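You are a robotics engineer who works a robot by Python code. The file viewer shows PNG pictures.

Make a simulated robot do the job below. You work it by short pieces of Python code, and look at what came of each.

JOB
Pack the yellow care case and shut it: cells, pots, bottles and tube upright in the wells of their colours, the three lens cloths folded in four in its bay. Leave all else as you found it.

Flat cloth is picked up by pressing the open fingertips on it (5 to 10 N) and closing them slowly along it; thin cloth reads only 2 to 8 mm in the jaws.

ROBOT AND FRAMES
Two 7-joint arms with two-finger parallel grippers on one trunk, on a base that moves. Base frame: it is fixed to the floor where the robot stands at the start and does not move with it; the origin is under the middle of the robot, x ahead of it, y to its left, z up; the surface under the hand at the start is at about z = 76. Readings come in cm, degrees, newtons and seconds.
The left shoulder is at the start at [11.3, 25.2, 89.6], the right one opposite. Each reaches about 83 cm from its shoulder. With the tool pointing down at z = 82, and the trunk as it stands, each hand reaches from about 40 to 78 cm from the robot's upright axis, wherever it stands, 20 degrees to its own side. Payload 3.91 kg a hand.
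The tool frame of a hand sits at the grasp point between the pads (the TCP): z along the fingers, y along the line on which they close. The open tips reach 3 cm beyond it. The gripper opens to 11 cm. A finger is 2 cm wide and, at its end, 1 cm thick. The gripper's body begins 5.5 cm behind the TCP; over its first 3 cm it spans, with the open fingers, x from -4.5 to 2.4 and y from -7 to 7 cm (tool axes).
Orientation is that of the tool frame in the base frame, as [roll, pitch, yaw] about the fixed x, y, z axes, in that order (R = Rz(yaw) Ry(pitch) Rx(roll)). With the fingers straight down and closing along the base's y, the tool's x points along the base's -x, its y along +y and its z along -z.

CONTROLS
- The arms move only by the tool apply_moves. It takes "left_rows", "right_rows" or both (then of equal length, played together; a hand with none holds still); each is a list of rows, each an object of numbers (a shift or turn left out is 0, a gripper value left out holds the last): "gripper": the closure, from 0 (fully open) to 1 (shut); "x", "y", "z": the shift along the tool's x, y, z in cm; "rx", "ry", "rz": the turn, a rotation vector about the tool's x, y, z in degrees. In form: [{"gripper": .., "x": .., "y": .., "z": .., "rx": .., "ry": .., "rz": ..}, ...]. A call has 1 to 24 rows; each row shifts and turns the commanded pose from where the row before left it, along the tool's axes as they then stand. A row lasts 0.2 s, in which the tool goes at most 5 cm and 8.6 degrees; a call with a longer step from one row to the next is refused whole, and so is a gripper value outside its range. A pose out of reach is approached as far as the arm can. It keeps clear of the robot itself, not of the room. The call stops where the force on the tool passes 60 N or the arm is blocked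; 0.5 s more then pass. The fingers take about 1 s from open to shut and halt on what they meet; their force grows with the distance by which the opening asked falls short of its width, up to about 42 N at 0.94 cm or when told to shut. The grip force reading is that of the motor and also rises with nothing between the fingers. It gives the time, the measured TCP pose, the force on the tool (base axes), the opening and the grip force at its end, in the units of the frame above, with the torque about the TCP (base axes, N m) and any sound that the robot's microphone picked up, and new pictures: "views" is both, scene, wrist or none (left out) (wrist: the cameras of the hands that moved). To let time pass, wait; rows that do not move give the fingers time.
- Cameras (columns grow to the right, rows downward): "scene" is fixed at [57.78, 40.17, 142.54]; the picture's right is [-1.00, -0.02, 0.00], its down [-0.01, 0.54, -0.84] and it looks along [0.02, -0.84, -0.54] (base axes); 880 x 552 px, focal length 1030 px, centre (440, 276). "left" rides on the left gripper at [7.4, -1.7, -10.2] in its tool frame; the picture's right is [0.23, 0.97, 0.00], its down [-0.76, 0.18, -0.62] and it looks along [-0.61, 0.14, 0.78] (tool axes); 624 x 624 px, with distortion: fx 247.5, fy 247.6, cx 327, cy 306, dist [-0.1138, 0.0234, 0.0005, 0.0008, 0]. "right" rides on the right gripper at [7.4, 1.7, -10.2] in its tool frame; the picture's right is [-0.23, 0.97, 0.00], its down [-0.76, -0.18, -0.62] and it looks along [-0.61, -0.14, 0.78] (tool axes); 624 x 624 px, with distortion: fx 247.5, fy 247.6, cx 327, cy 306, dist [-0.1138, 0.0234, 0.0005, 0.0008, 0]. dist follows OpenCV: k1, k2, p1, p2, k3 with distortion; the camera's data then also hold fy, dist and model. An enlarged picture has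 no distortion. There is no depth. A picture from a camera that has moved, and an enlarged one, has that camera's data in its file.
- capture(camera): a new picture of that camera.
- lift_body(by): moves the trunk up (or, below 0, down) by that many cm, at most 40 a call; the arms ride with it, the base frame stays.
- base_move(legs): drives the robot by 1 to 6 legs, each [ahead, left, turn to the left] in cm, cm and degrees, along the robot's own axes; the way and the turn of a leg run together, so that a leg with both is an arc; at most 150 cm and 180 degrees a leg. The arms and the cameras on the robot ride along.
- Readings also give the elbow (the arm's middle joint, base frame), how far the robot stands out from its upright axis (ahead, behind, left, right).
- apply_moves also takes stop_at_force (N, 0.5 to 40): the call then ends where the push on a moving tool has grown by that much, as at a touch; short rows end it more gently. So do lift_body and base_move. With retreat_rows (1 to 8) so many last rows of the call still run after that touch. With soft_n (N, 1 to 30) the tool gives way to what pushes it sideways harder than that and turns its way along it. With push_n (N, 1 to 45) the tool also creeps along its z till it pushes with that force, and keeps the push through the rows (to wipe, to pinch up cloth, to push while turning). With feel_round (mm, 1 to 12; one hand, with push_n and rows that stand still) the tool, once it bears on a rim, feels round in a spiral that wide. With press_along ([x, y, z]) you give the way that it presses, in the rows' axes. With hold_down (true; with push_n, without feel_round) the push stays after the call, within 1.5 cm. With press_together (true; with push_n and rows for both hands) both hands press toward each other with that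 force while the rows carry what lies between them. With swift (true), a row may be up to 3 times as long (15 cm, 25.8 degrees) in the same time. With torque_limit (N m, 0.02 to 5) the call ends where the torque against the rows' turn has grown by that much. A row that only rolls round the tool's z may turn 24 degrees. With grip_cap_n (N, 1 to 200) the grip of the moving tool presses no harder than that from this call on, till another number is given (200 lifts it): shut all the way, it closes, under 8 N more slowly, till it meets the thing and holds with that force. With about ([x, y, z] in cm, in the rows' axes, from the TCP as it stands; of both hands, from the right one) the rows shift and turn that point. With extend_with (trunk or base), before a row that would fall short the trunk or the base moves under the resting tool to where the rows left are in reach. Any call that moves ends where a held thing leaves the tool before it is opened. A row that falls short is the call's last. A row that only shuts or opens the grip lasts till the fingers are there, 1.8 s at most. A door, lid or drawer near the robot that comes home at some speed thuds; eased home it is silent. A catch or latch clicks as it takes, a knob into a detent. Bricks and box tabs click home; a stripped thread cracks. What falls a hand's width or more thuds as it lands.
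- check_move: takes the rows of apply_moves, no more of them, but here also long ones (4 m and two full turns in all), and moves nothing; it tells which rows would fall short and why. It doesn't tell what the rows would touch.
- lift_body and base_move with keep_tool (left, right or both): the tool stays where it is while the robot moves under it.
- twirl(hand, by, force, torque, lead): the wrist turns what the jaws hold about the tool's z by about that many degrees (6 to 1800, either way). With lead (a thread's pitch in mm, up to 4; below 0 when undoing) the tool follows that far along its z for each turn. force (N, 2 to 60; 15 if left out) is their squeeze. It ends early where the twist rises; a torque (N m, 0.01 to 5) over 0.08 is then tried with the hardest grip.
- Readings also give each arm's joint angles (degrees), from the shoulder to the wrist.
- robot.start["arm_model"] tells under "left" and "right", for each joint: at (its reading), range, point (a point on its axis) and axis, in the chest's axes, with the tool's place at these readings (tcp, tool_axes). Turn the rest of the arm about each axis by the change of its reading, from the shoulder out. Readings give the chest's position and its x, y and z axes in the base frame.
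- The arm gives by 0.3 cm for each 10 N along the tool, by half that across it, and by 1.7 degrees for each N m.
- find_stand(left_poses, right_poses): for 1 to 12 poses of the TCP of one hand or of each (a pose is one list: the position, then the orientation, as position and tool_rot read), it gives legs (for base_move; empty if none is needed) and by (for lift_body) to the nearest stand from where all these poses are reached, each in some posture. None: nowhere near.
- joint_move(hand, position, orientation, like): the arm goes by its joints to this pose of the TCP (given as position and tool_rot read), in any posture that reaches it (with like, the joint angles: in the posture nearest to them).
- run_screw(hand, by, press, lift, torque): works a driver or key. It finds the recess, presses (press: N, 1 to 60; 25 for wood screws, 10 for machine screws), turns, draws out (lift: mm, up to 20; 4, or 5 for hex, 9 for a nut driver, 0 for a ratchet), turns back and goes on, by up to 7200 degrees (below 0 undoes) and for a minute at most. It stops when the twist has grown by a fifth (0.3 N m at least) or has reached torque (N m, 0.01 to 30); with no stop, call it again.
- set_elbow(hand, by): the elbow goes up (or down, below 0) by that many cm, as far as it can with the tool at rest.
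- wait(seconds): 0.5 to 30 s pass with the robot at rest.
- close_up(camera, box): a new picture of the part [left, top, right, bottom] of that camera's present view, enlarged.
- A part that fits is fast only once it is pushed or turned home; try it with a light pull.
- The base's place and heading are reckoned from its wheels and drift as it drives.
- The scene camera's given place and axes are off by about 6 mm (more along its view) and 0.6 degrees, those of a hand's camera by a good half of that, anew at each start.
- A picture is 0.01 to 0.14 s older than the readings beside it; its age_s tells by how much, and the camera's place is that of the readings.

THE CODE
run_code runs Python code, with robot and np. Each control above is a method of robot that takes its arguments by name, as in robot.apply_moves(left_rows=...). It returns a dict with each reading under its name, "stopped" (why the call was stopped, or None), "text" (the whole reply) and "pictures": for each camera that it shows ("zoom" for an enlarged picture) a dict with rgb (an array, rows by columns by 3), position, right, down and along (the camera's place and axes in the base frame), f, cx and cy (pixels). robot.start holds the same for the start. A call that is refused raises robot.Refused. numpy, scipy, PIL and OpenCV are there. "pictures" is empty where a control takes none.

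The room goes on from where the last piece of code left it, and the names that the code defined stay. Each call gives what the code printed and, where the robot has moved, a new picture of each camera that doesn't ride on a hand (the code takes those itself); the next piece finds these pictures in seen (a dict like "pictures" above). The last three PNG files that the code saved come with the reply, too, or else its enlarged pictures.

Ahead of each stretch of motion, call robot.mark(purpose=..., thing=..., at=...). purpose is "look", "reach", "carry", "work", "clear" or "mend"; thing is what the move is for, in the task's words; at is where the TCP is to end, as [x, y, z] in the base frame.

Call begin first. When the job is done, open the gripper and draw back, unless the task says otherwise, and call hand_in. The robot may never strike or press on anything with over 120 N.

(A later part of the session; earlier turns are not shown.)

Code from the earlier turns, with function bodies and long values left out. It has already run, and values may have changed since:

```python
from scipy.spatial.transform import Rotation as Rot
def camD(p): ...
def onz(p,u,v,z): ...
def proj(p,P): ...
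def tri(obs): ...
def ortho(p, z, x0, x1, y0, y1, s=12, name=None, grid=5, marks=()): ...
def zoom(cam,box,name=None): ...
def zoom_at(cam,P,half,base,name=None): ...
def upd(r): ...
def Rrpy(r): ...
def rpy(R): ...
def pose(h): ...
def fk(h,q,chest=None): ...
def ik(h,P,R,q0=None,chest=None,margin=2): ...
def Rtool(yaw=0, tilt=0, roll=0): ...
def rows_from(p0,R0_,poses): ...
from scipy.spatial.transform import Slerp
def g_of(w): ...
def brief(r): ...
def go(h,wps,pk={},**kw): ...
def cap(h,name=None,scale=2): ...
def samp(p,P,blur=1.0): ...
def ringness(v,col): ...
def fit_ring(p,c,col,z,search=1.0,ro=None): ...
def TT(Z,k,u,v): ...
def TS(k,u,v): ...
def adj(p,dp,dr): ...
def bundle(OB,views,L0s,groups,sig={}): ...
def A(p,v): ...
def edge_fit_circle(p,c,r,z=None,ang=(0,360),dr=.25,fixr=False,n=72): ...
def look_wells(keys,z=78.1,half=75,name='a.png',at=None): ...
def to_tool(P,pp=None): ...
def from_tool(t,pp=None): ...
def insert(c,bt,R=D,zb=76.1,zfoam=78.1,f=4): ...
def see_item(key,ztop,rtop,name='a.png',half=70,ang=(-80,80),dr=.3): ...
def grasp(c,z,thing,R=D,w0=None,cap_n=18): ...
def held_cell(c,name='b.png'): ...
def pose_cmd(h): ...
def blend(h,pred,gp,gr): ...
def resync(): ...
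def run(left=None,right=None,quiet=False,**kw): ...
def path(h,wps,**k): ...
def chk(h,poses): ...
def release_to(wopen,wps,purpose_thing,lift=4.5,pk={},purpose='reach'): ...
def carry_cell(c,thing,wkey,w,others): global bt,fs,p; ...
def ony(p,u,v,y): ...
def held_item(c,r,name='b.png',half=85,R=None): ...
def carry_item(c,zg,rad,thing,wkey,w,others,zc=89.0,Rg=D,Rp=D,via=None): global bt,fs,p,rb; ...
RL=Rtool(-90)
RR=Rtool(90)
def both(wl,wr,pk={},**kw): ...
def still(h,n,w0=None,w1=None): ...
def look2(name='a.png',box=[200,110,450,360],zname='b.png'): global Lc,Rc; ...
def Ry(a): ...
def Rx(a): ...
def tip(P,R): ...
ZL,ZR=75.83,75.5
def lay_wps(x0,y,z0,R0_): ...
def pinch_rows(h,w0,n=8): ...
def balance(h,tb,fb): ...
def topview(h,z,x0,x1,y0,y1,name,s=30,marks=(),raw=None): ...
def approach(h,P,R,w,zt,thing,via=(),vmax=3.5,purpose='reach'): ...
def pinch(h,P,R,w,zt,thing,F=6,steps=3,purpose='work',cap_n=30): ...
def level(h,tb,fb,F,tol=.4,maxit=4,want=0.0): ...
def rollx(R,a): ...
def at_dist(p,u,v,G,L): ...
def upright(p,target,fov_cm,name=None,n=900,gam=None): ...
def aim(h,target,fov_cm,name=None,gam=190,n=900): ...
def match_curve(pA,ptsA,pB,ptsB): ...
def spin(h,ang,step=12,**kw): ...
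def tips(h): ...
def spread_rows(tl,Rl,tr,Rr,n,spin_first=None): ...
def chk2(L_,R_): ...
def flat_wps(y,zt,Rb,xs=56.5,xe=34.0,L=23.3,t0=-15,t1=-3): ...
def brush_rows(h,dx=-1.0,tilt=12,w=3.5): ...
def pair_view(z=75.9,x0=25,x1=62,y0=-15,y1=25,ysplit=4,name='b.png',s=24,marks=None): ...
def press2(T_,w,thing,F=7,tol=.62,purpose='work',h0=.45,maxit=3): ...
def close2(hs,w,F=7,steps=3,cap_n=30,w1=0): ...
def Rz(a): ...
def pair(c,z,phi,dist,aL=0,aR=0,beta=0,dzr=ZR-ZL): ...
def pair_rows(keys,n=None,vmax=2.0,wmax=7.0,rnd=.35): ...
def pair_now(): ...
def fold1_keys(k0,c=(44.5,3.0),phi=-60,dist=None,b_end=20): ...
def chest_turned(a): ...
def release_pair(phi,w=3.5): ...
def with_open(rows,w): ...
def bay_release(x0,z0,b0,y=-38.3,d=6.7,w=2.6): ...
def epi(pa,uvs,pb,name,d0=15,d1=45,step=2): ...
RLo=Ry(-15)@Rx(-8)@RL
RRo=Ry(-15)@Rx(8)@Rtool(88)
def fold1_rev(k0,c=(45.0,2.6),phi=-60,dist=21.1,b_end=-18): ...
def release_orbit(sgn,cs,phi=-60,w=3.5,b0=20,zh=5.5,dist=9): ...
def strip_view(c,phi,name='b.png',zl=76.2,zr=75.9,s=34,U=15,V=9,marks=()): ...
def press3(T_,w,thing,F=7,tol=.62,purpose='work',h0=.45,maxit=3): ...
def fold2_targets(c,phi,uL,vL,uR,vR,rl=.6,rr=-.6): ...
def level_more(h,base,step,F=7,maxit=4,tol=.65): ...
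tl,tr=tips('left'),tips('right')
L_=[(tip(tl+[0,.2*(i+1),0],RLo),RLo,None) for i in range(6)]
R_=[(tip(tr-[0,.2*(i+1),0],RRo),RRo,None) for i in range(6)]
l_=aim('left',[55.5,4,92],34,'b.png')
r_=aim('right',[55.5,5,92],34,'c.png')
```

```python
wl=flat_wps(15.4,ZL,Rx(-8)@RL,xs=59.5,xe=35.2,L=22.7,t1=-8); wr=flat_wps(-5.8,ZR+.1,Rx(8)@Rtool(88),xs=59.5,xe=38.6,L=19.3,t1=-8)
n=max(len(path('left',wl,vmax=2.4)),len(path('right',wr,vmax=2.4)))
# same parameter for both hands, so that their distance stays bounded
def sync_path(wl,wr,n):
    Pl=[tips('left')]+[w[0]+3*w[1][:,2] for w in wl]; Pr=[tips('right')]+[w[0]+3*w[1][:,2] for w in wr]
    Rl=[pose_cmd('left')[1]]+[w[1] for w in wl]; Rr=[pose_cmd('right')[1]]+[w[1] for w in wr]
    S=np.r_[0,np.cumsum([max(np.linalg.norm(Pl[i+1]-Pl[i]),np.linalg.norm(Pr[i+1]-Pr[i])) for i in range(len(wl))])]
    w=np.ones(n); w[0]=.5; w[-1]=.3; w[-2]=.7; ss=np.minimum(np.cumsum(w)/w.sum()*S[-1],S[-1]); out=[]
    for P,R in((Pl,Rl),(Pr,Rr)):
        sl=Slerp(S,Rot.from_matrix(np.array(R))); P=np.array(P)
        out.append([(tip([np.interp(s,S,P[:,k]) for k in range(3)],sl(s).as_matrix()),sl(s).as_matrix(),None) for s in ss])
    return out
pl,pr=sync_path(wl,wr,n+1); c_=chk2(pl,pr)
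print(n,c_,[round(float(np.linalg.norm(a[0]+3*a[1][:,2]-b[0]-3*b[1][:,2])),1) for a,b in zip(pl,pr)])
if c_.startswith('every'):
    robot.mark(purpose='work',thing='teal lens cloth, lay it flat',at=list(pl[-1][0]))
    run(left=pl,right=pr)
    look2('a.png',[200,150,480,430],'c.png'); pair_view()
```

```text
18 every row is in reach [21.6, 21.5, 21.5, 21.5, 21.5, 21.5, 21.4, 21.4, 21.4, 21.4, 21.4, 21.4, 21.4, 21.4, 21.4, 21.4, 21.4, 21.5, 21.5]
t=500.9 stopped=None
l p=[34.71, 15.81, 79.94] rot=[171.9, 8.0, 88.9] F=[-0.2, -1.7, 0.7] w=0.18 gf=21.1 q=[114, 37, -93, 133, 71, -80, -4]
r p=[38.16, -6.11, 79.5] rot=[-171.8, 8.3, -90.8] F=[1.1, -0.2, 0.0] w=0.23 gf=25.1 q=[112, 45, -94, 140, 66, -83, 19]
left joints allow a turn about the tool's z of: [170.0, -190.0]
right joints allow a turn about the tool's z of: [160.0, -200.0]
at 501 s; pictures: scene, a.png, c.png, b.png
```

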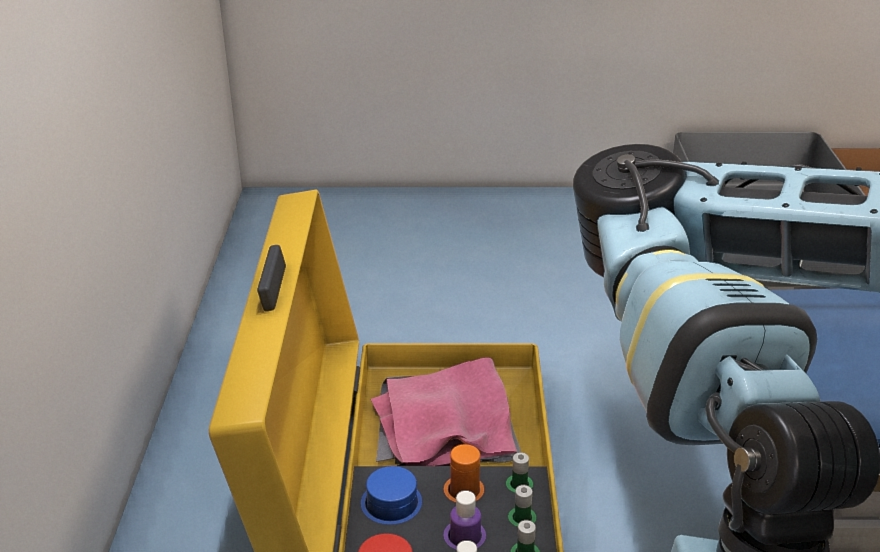

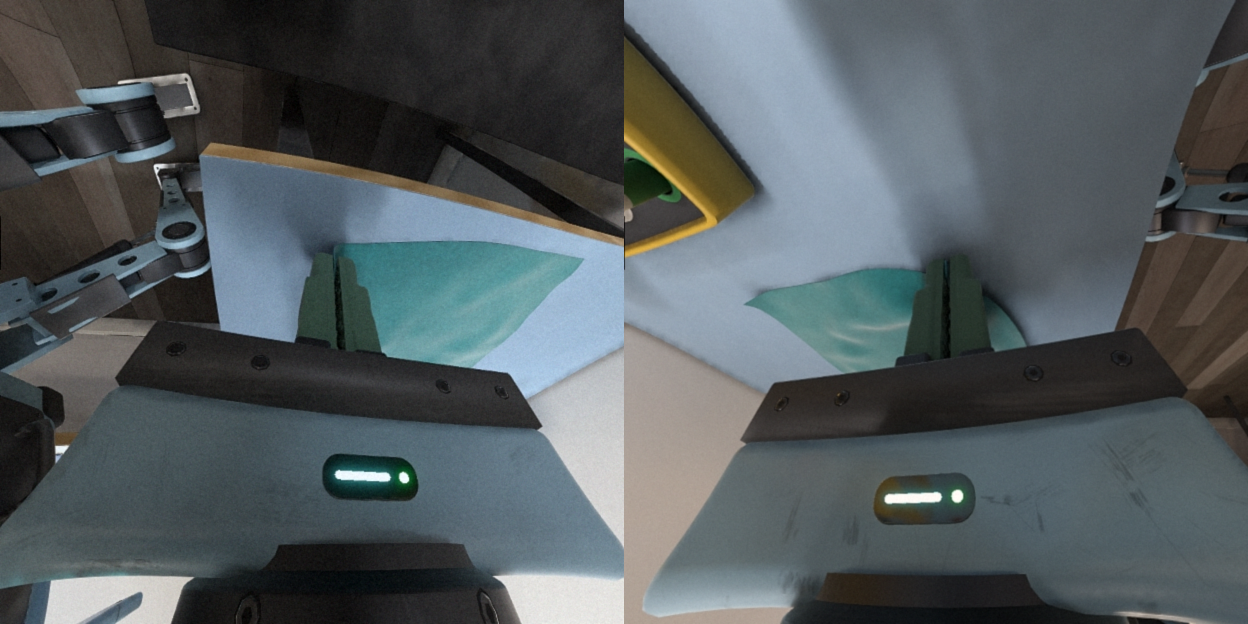

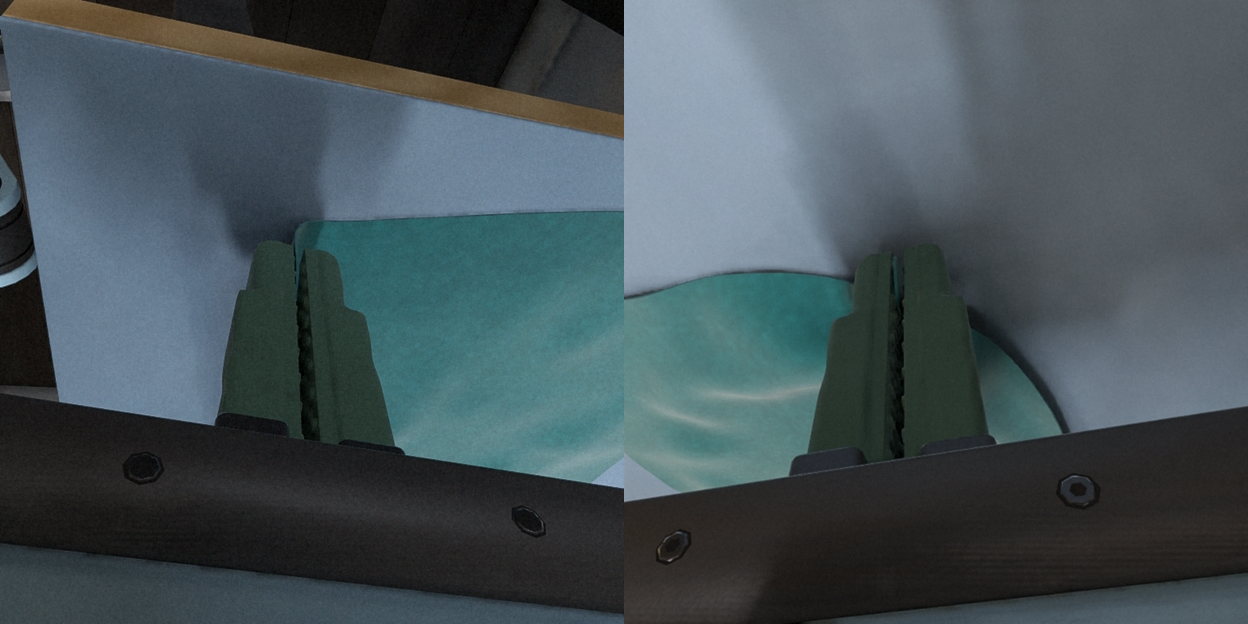

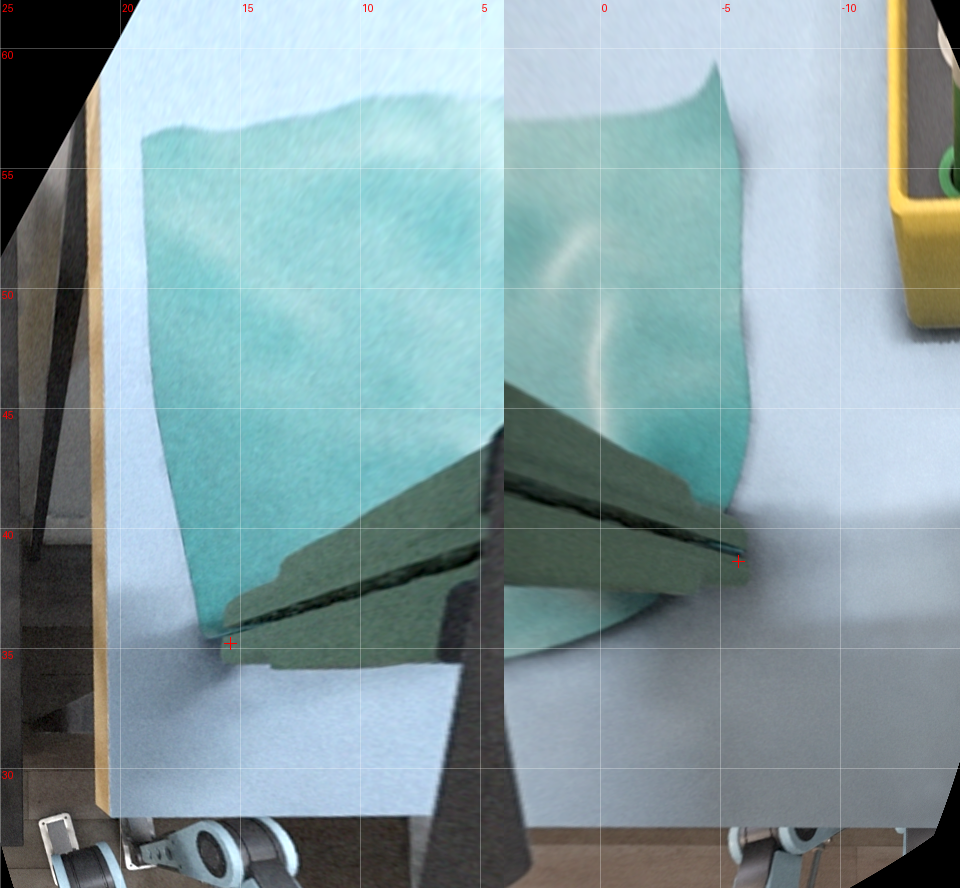

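```python
bl,br=brush_rows('left',tilt=14),brush_rows('right',tilt=16)
pl=bl+path('left',[(np.array([37,15.5,87.]),RL,None),(np.array([44.5,16,87]),RL,4.6)],start=bl[-1][:2],n=6)
pr=br+path('right',[(np.array([38.5,-5.5,87.]),RR,None),(np.array([44.5,-4.5,87]),RR,4.6)],start=br[-1][:2],n=6)
pl=pl[:6]+with_open(pl[6:],4.6); pr=pr[:6]+with_open(pr[6:],4.6)
c_=chk2(pl,pr); print(c_)
if c_.startswith('every'):
    robot.mark(purpose='clear',thing='teal lens cloth',at=[44.5,16,87])
    run(left=pl,right=pr)
    look2('a.png',None); pair_view(); r_=aim('right',[37,-3,76],16,'c.png')
```

```text
every row is in reach
t=503.8 stopped=None
l p=[44.49, 16.05, 87.04] rot=[-179.6, 0.0, 89.8] F=[-0.5, -1.3, 0.2] w=4.59 gf=0.0 q=[123, 26, -88, 107, 91, -92, -20]
r p=[44.52, -4.52, 87.02] rot=[179.9, 0.1, -89.9] F=[0.5, -0.4, -0.2] w=4.6 gf=0.2 q=[123, 38, -87, 121, 91, -92, 4]
left joints allow a turn about the tool's z of: [150.0, -190.0]
right joints allow a turn about the tool's z of: [160.0, -170.0]
at 504 s; pictures: scene, a.png, b.png, c.png
```

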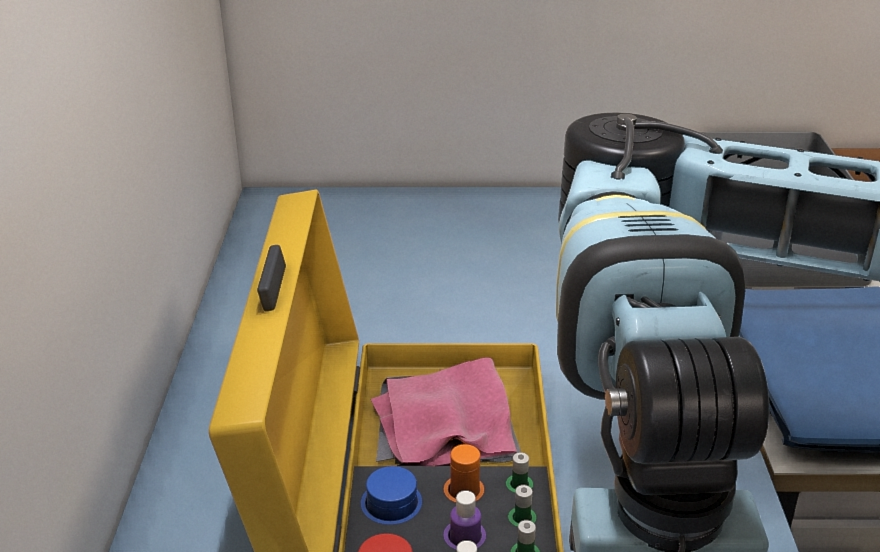

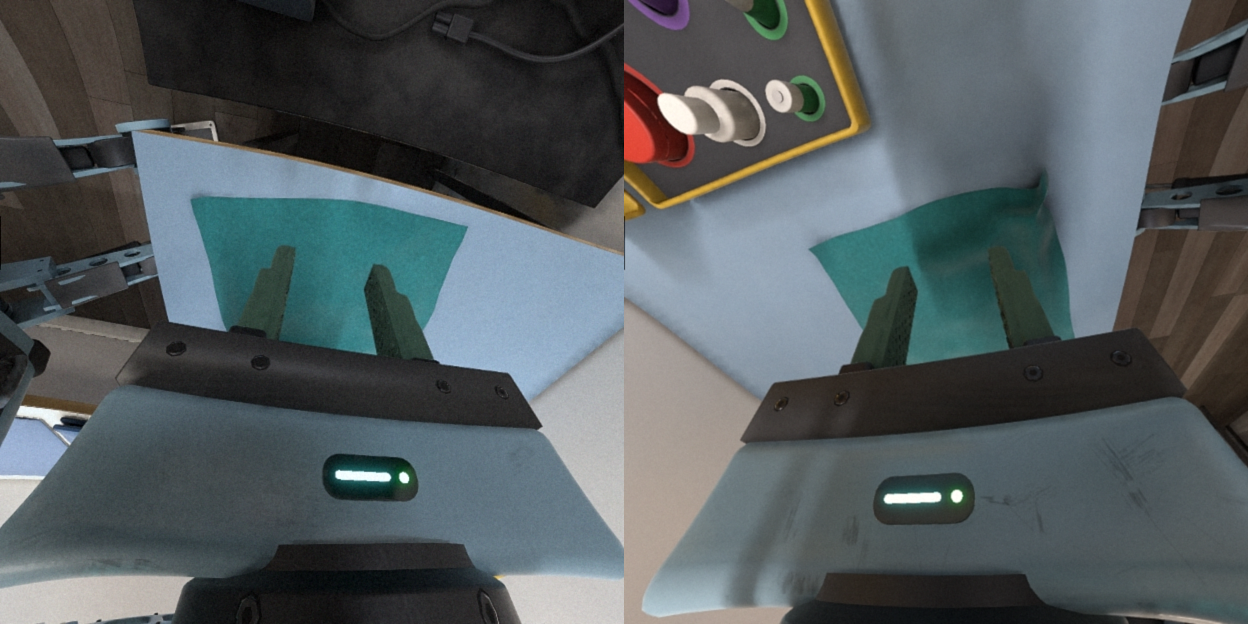

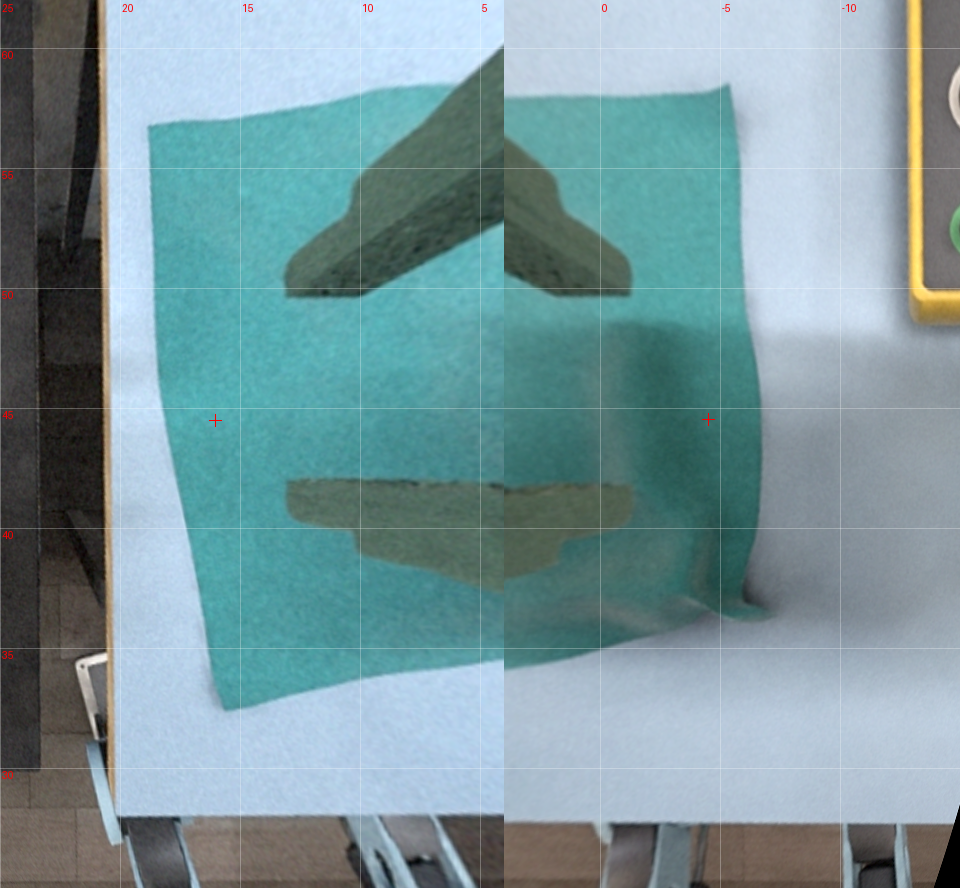

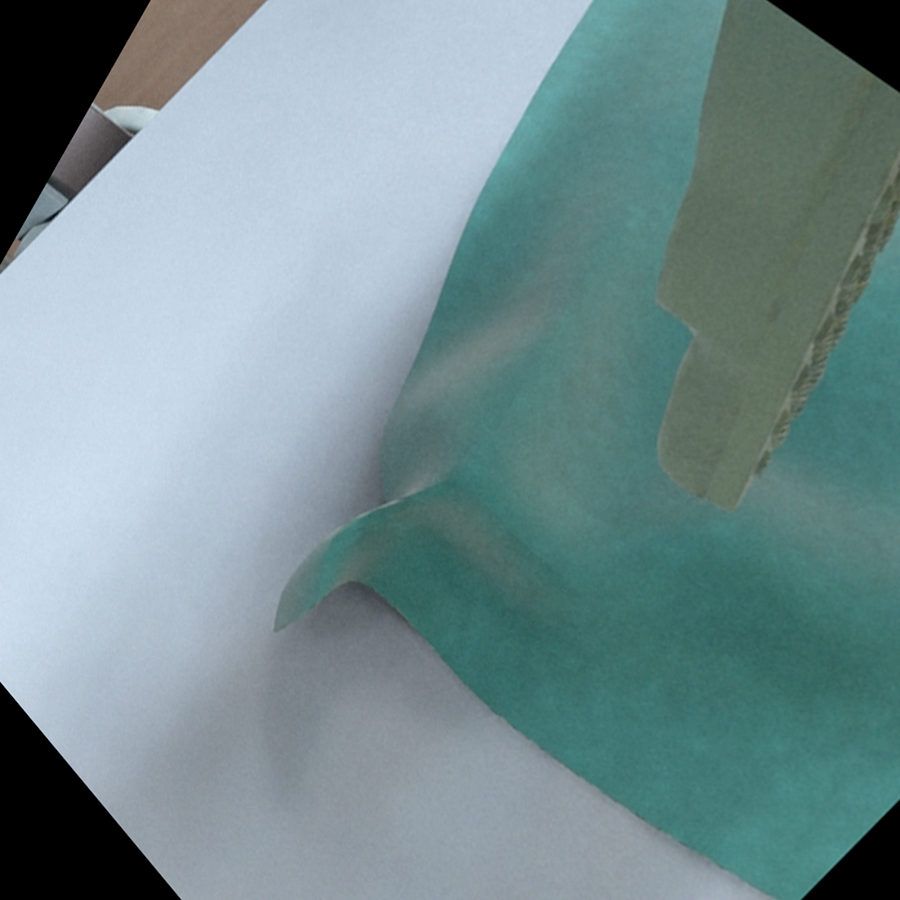

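```python
ok,base=press3({'left':([44.65,16.3,ZL],rollx(Rtool(-84),.6)),'right':([45.55,-4.75,ZR],rollx(Rtool(93),-.6))},4.6,'teal lens cloth, first fold',F=7)
print(ok,tips('left'),tips('right'))
if ok: close2(['left','right'],4.6,F=7,steps=3,cap_n=22)
look2('a.png',[220,150,460,390],'b.png')
```

```text
left [-179.5, -0.2, 96.0] N 6.9 N(+y finger) 2.5 N(-y finger) 4.4 tau [ 0.05  0.08 -0.  ]
right [179.5, 0.0, -87.0] N 6.9 N(+y finger) 5.0 N(-y finger) 1.9 tau [-0.1   0.12 -0.01]
True [44.6289673  16.2724767  75.80016153] [45.62147726 -4.77149481 75.50013597]
t=515.3 stopped=None
l p=[44.65, 16.24, 78.81] rot=[-179.3, 0.1, 96.1] F=[-0.7, -0.9, 7.6] w=0.21 gf=21.9 q=[116, 25, -93, 105, 83, -86, -15]
r p=[45.67, -4.72, 78.48] rot=[179.4, -0.1, -86.7] F=[0.1, -1.2, 8.6] w=0.21 gf=21.7 q=[115, 38, -94, 117, 81, -85, -2]
left joints allow a turn about the tool's z of: [150.0, -190.0]
right joints allow a turn about the tool's z of: [180.0, -170.0]
at 515 s; pictures: scene, a.png, b.png
```

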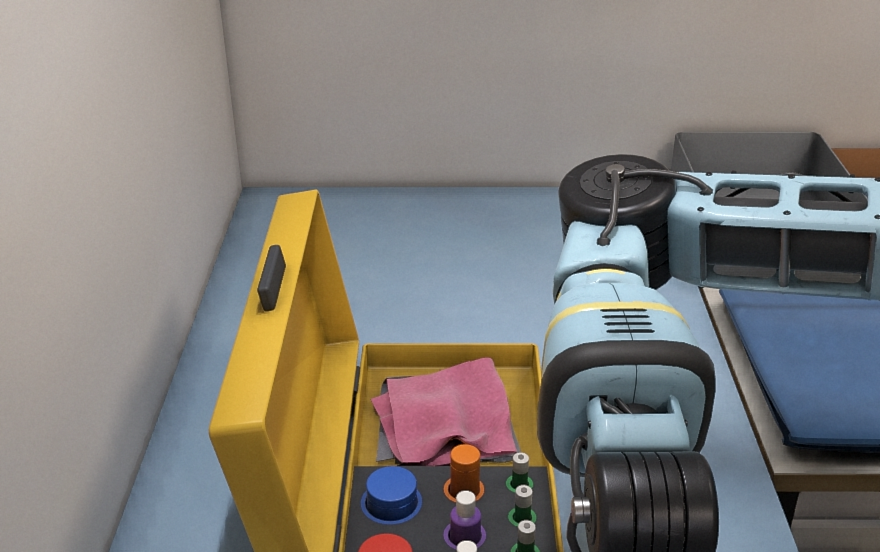

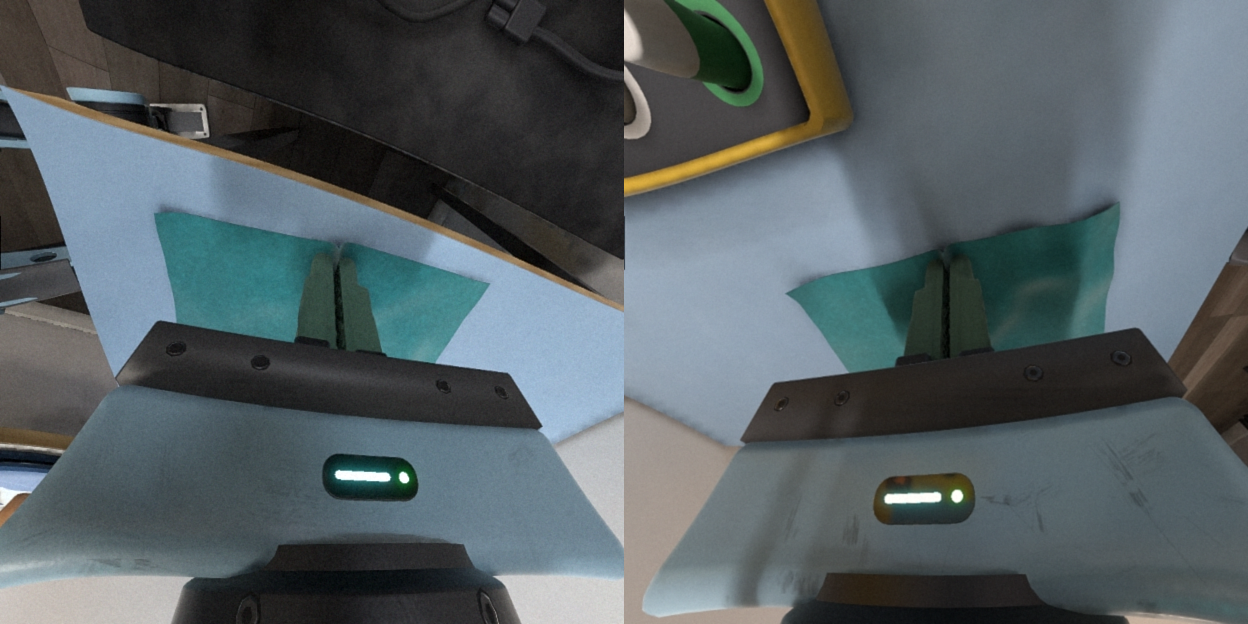

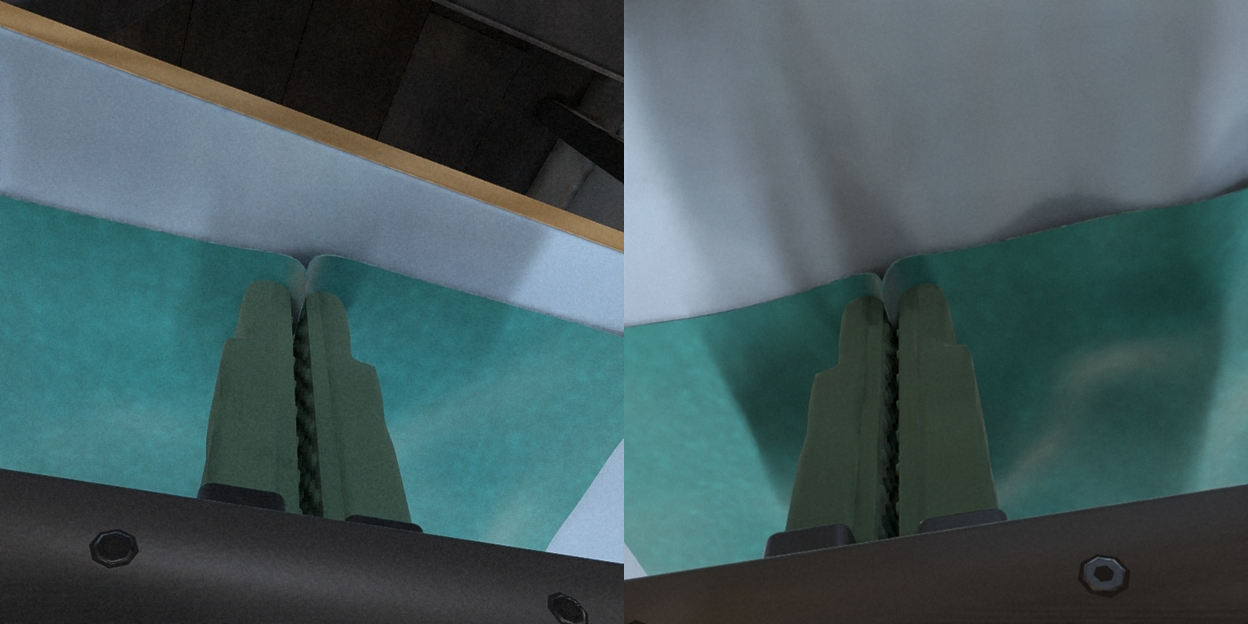

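```python
k0=pair_now(); print(k0)
K1=fold1_keys(k0,c=(45.5,4.0),phi=-50,dist=21.15)
La,Ra=pair_rows(K1,vmax=1.8); c_=chk2(La[:24],Ra[:24]); print(len(La),c_)
Lr,Rr_=pair_rows(K1[:3],vmax=1.9)
if c_.startswith('every'):
    robot.mark(purpose='work',thing='teal lens cloth, first fold',at=list(Lr[-1][0]))
    run(left=Lr,right=Rr_)
    look2('a.png',[260,150,400,290],'b.png')
```

```text
[np.float64(45.124909849325974), np.float64(5.757203918322632), np.float64(75.81021357049644), 2.78938940426269, 20.98667386801981]
26 left hand would fall short: row 24 (row 24: the arm would meet the robot's body; short by 0.5 cm and 0.0 degrees; the last pose is in reach with the trunk moved by -5.0 cm; with extend_with the robot looks for a place from which the rows are in reach)
at 515 s; pictures: scene
```

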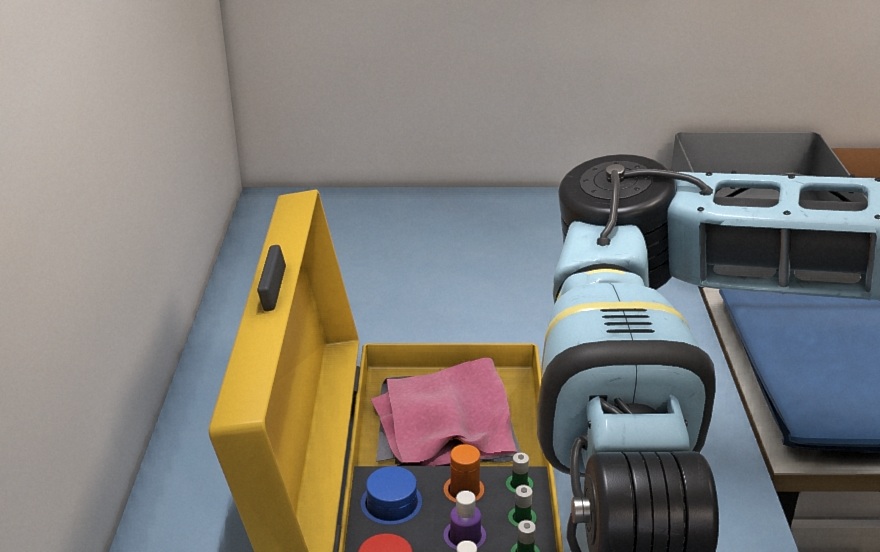

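```python
for c,phi,b in(((43.5,5.0),-50,18),((43.5,5.5),-48,15),((44,5.5),-45,15)):
    K1=fold1_keys(k0,c=c,phi=phi,dist=21.15,b_end=b); La,Ra=pair_rows(K1,vmax=2.2,wmax=8); print(c,phi,b,len(La),chk2(La,Ra)[:200])
    q=None
    for p in La[::4]+[La[-1]]: q,e=ik('left',p[0],p[1],q)
    print(np.round(q))
```

```text
(43.5, 5.0) -50 18 22 every row is in reach
[ 118.  -15.  -96.   41.   88. -101.  -96.]
(43.5, 5.5) -48 15 22 every row is in reach
[118.  -9. -95.  49.  89. -99. -91.]
(44, 5.5) -45 15 21 every row is in reach
[118.  -9. -95.  48.  89. -99. -89.]
at 515 s; pictures: scene
```

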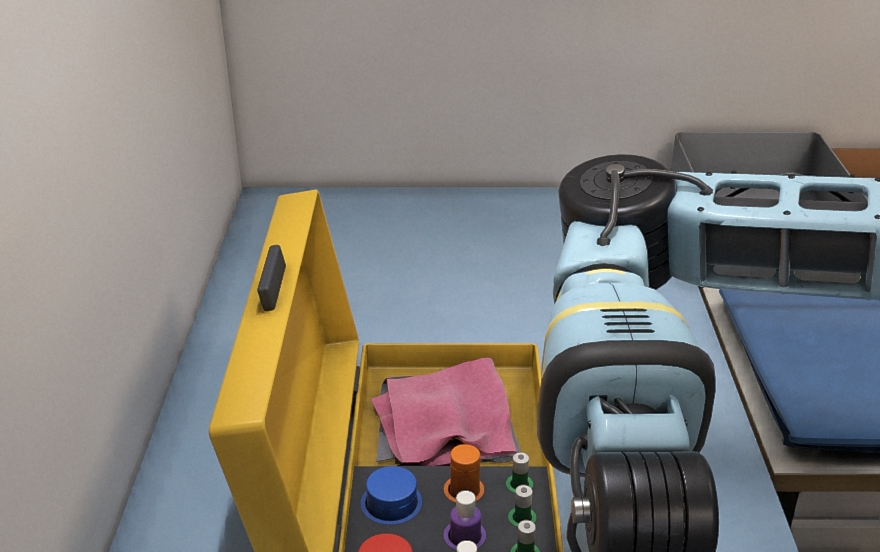

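```python
K1=fold1_keys(k0,c=(43.6,5.2),phi=-48,dist=21.15,b_end=16)
Lr,Rr_=pair_rows(K1[:3],vmax=1.9)
robot.mark(purpose='work',thing='teal lens cloth, first fold',at=list(Lr[-1][0]))
run(left=Lr,right=Rr_)
look2('a.png',[260,150,400,290],'b.png')
```

```text
t=518.9 stopped=None
l p=[47.05, 17.23, 90.96] rot=[180.0, 0.3, 41.7] F=[-0.2, -1.4, 0.3] w=0.21 gf=21.2 q=[125, 25, -84, 101, 94, -97, -74]
r p=[31.3, 2.99, 90.59] rot=[-179.9, -0.1, -138.1] F=[0.7, -0.4, 0.1] w=0.21 gf=21.3 q=[131, 18, -86, 130, 99, -90, 82]
left joints allow a turn about the tool's z of: [90.0, -240.0]
right joints allow a turn about the tool's z of: [90.0, -250.0]
at 519 s; pictures: scene, a.png, b.png
```

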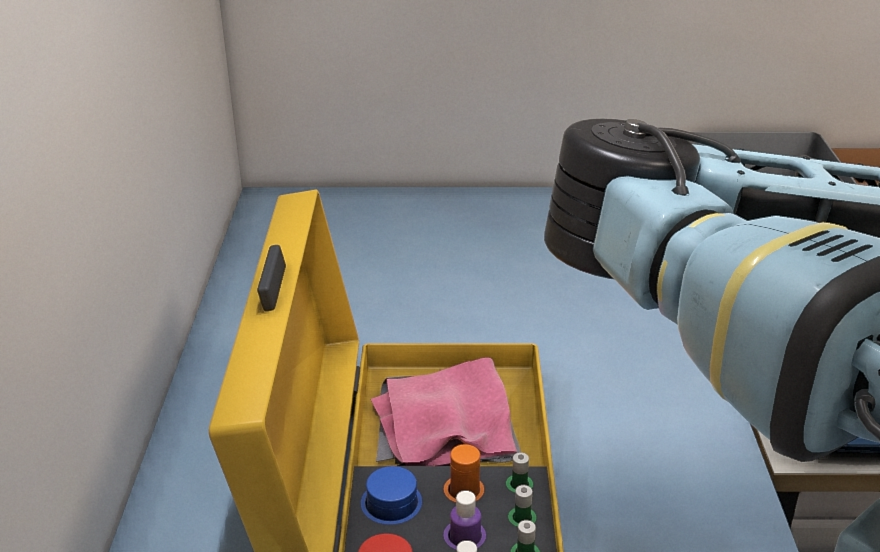

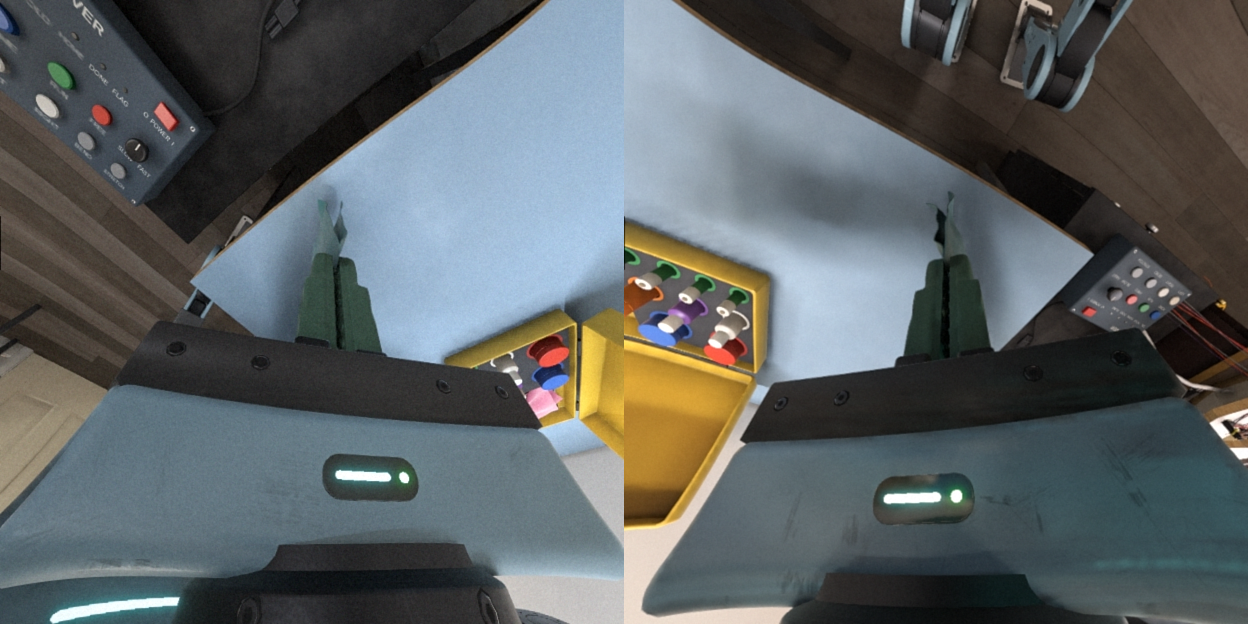

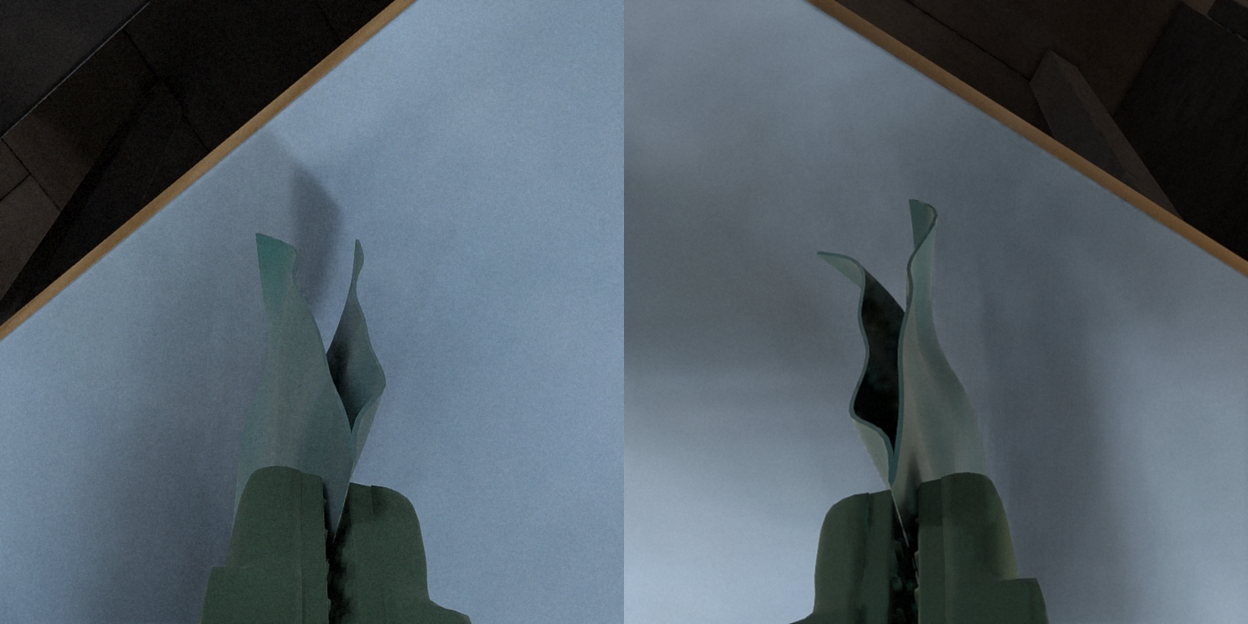

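```python
k=pair_now(); f=(Rz(-48)@np.array([1.,0,0]))[:2]; o=np.array(k[:2]); D_=21.15
K=[k+[0,0,0],[*(o+.8*f),ZL+9.6,-48,D_,0,0,2],[*(o+3.6*f),ZL+8.5,-48,D_,0,0,5],[*(o+7.6*f),ZL+5,-48,D_,0,0,11],[*(o+12.6*f),ZL+1.0,-48,D_,0,0,16]]
Lr,Rr_=pair_rows(K,vmax=1.5); c_=chk2(Lr,Rr_); print(c_)
if c_.startswith('every'):
    run(left=Lr,right=Rr_)
    look2('a.png',[150,130,510,490],'b.png')
```

```text
every row is in reach
t=522.6 stopped=None
l p=[55.94, 7.2, 79.55] rot=[-164.0, 0.1, 42.1] F=[-1.3, -1.2, 0.0] w=0.21 gf=21.2 q=[117, -12, -94, 45, 88, -100, -92]
r p=[40.25, -7.01, 79.14] rot=[164.0, 0.0, -138.1] F=[0.5, 0.2, -0.2] w=0.21 gf=21.8 q=[112, 49, -92, 127, 90, -75, 45]
left joints allow a turn about the tool's z of: [80.0, -260.0]
right joints allow a turn about the tool's z of: [120.0, -210.0]
at 526 s; pictures: scene, a.png, b.png
```

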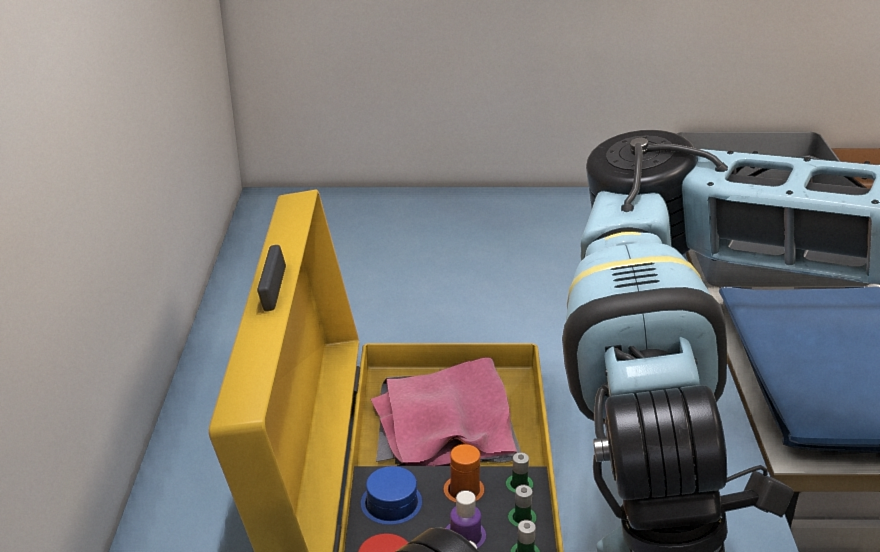

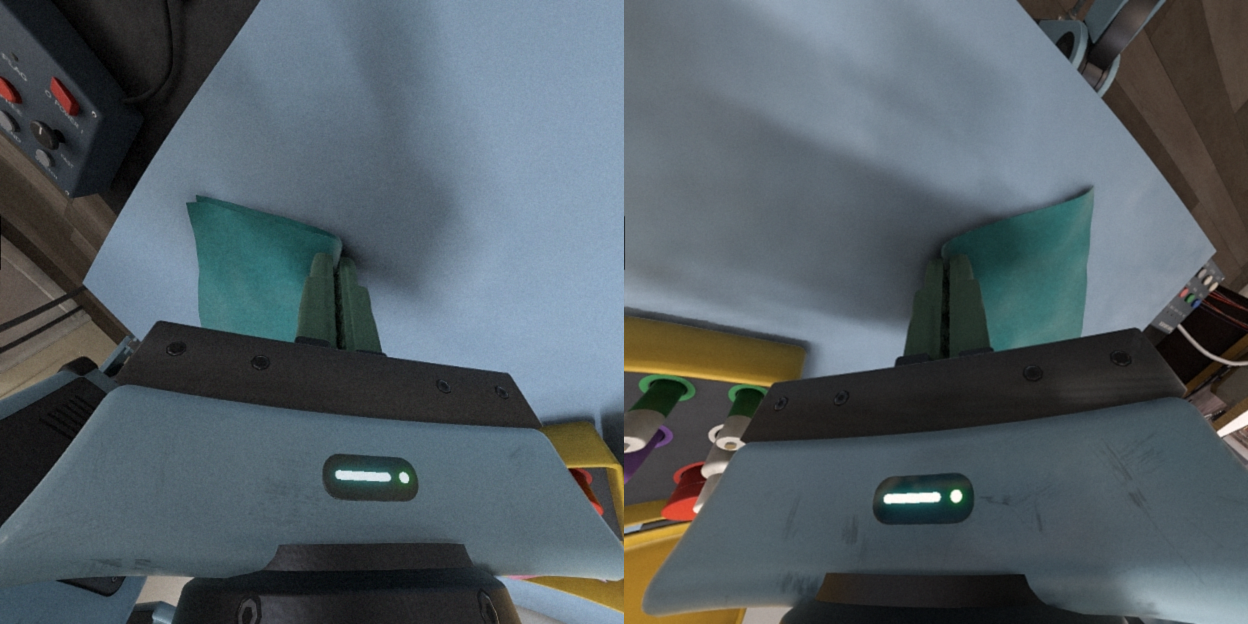

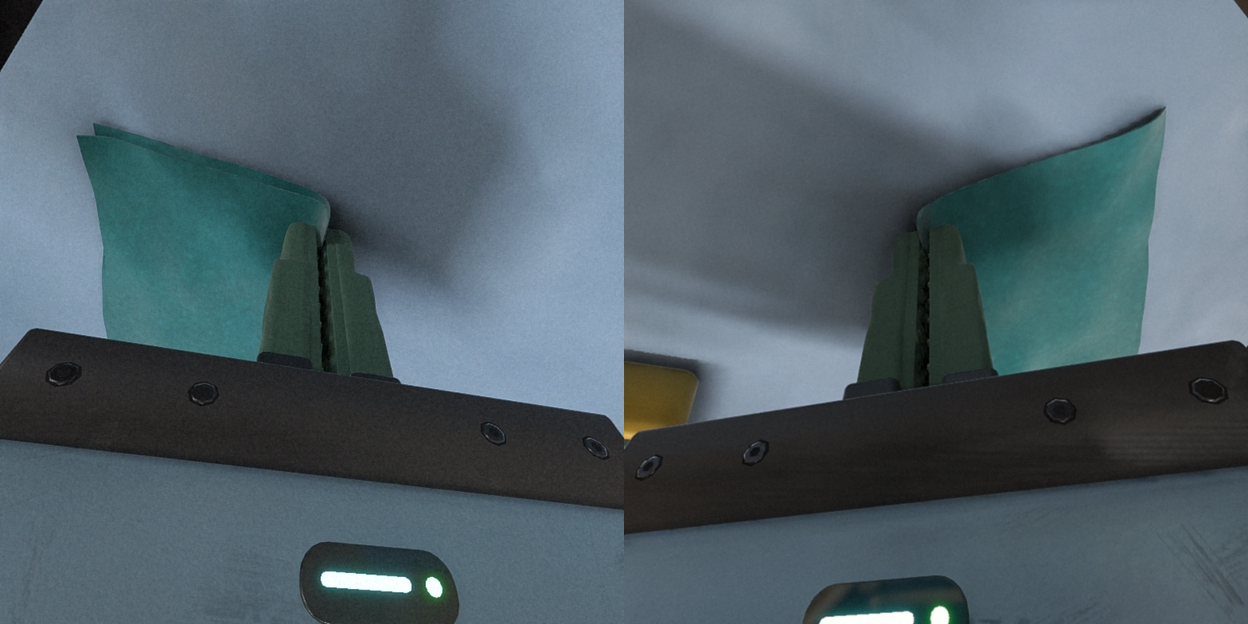

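```python
k=pair_now(); cs=tuple(np.array(k[:2])-4.55*f); print(cs)
pl,pr=release_orbit(1,cs,phi=-48,b0=16); c_=chk2(pl,pr); print(len(pl),c_)
if c_.startswith('every'):
    robot.mark(purpose='clear',thing='teal lens cloth',at=list(pl[3][0]))
    run(left=pl[:4],right=pr[:4],quiet=True)
    robot.mark(purpose='reach',thing='teal lens cloth, second fold',at=list(pl[-1][0]))
    run(left=pl[4:],right=pr[4:])
    look2('a.png',None); strip_view(cs,42,zl=75.95,zr=76.1)
```

```text
(np.float64(44.54092731515472), np.float64(4.110319835518013))
19 every row is in reach
t=533.3 stopped=None
l p=[41.04, 8.07, 84.14] rot=[-179.9, 15.0, 131.9] F=[-0.4, -1.4, 0.8] w=9.0 gf=0.0 q=[113, 22, -83, 119, 74, -85, 36]
r p=[48.07, 0.13, 83.8] rot=[-179.9, 15.3, -47.7] F=[0.1, -0.4, -0.5] w=9.03 gf=0.2 q=[118, 35, -88, 106, 97, -81, -51]
left joints allow a turn about the tool's z of: [210.0, -150.0]
right joints allow a turn about the tool's z of: [220.0, -120.0]
at 533 s; pictures: scene, a.png, b.png
```

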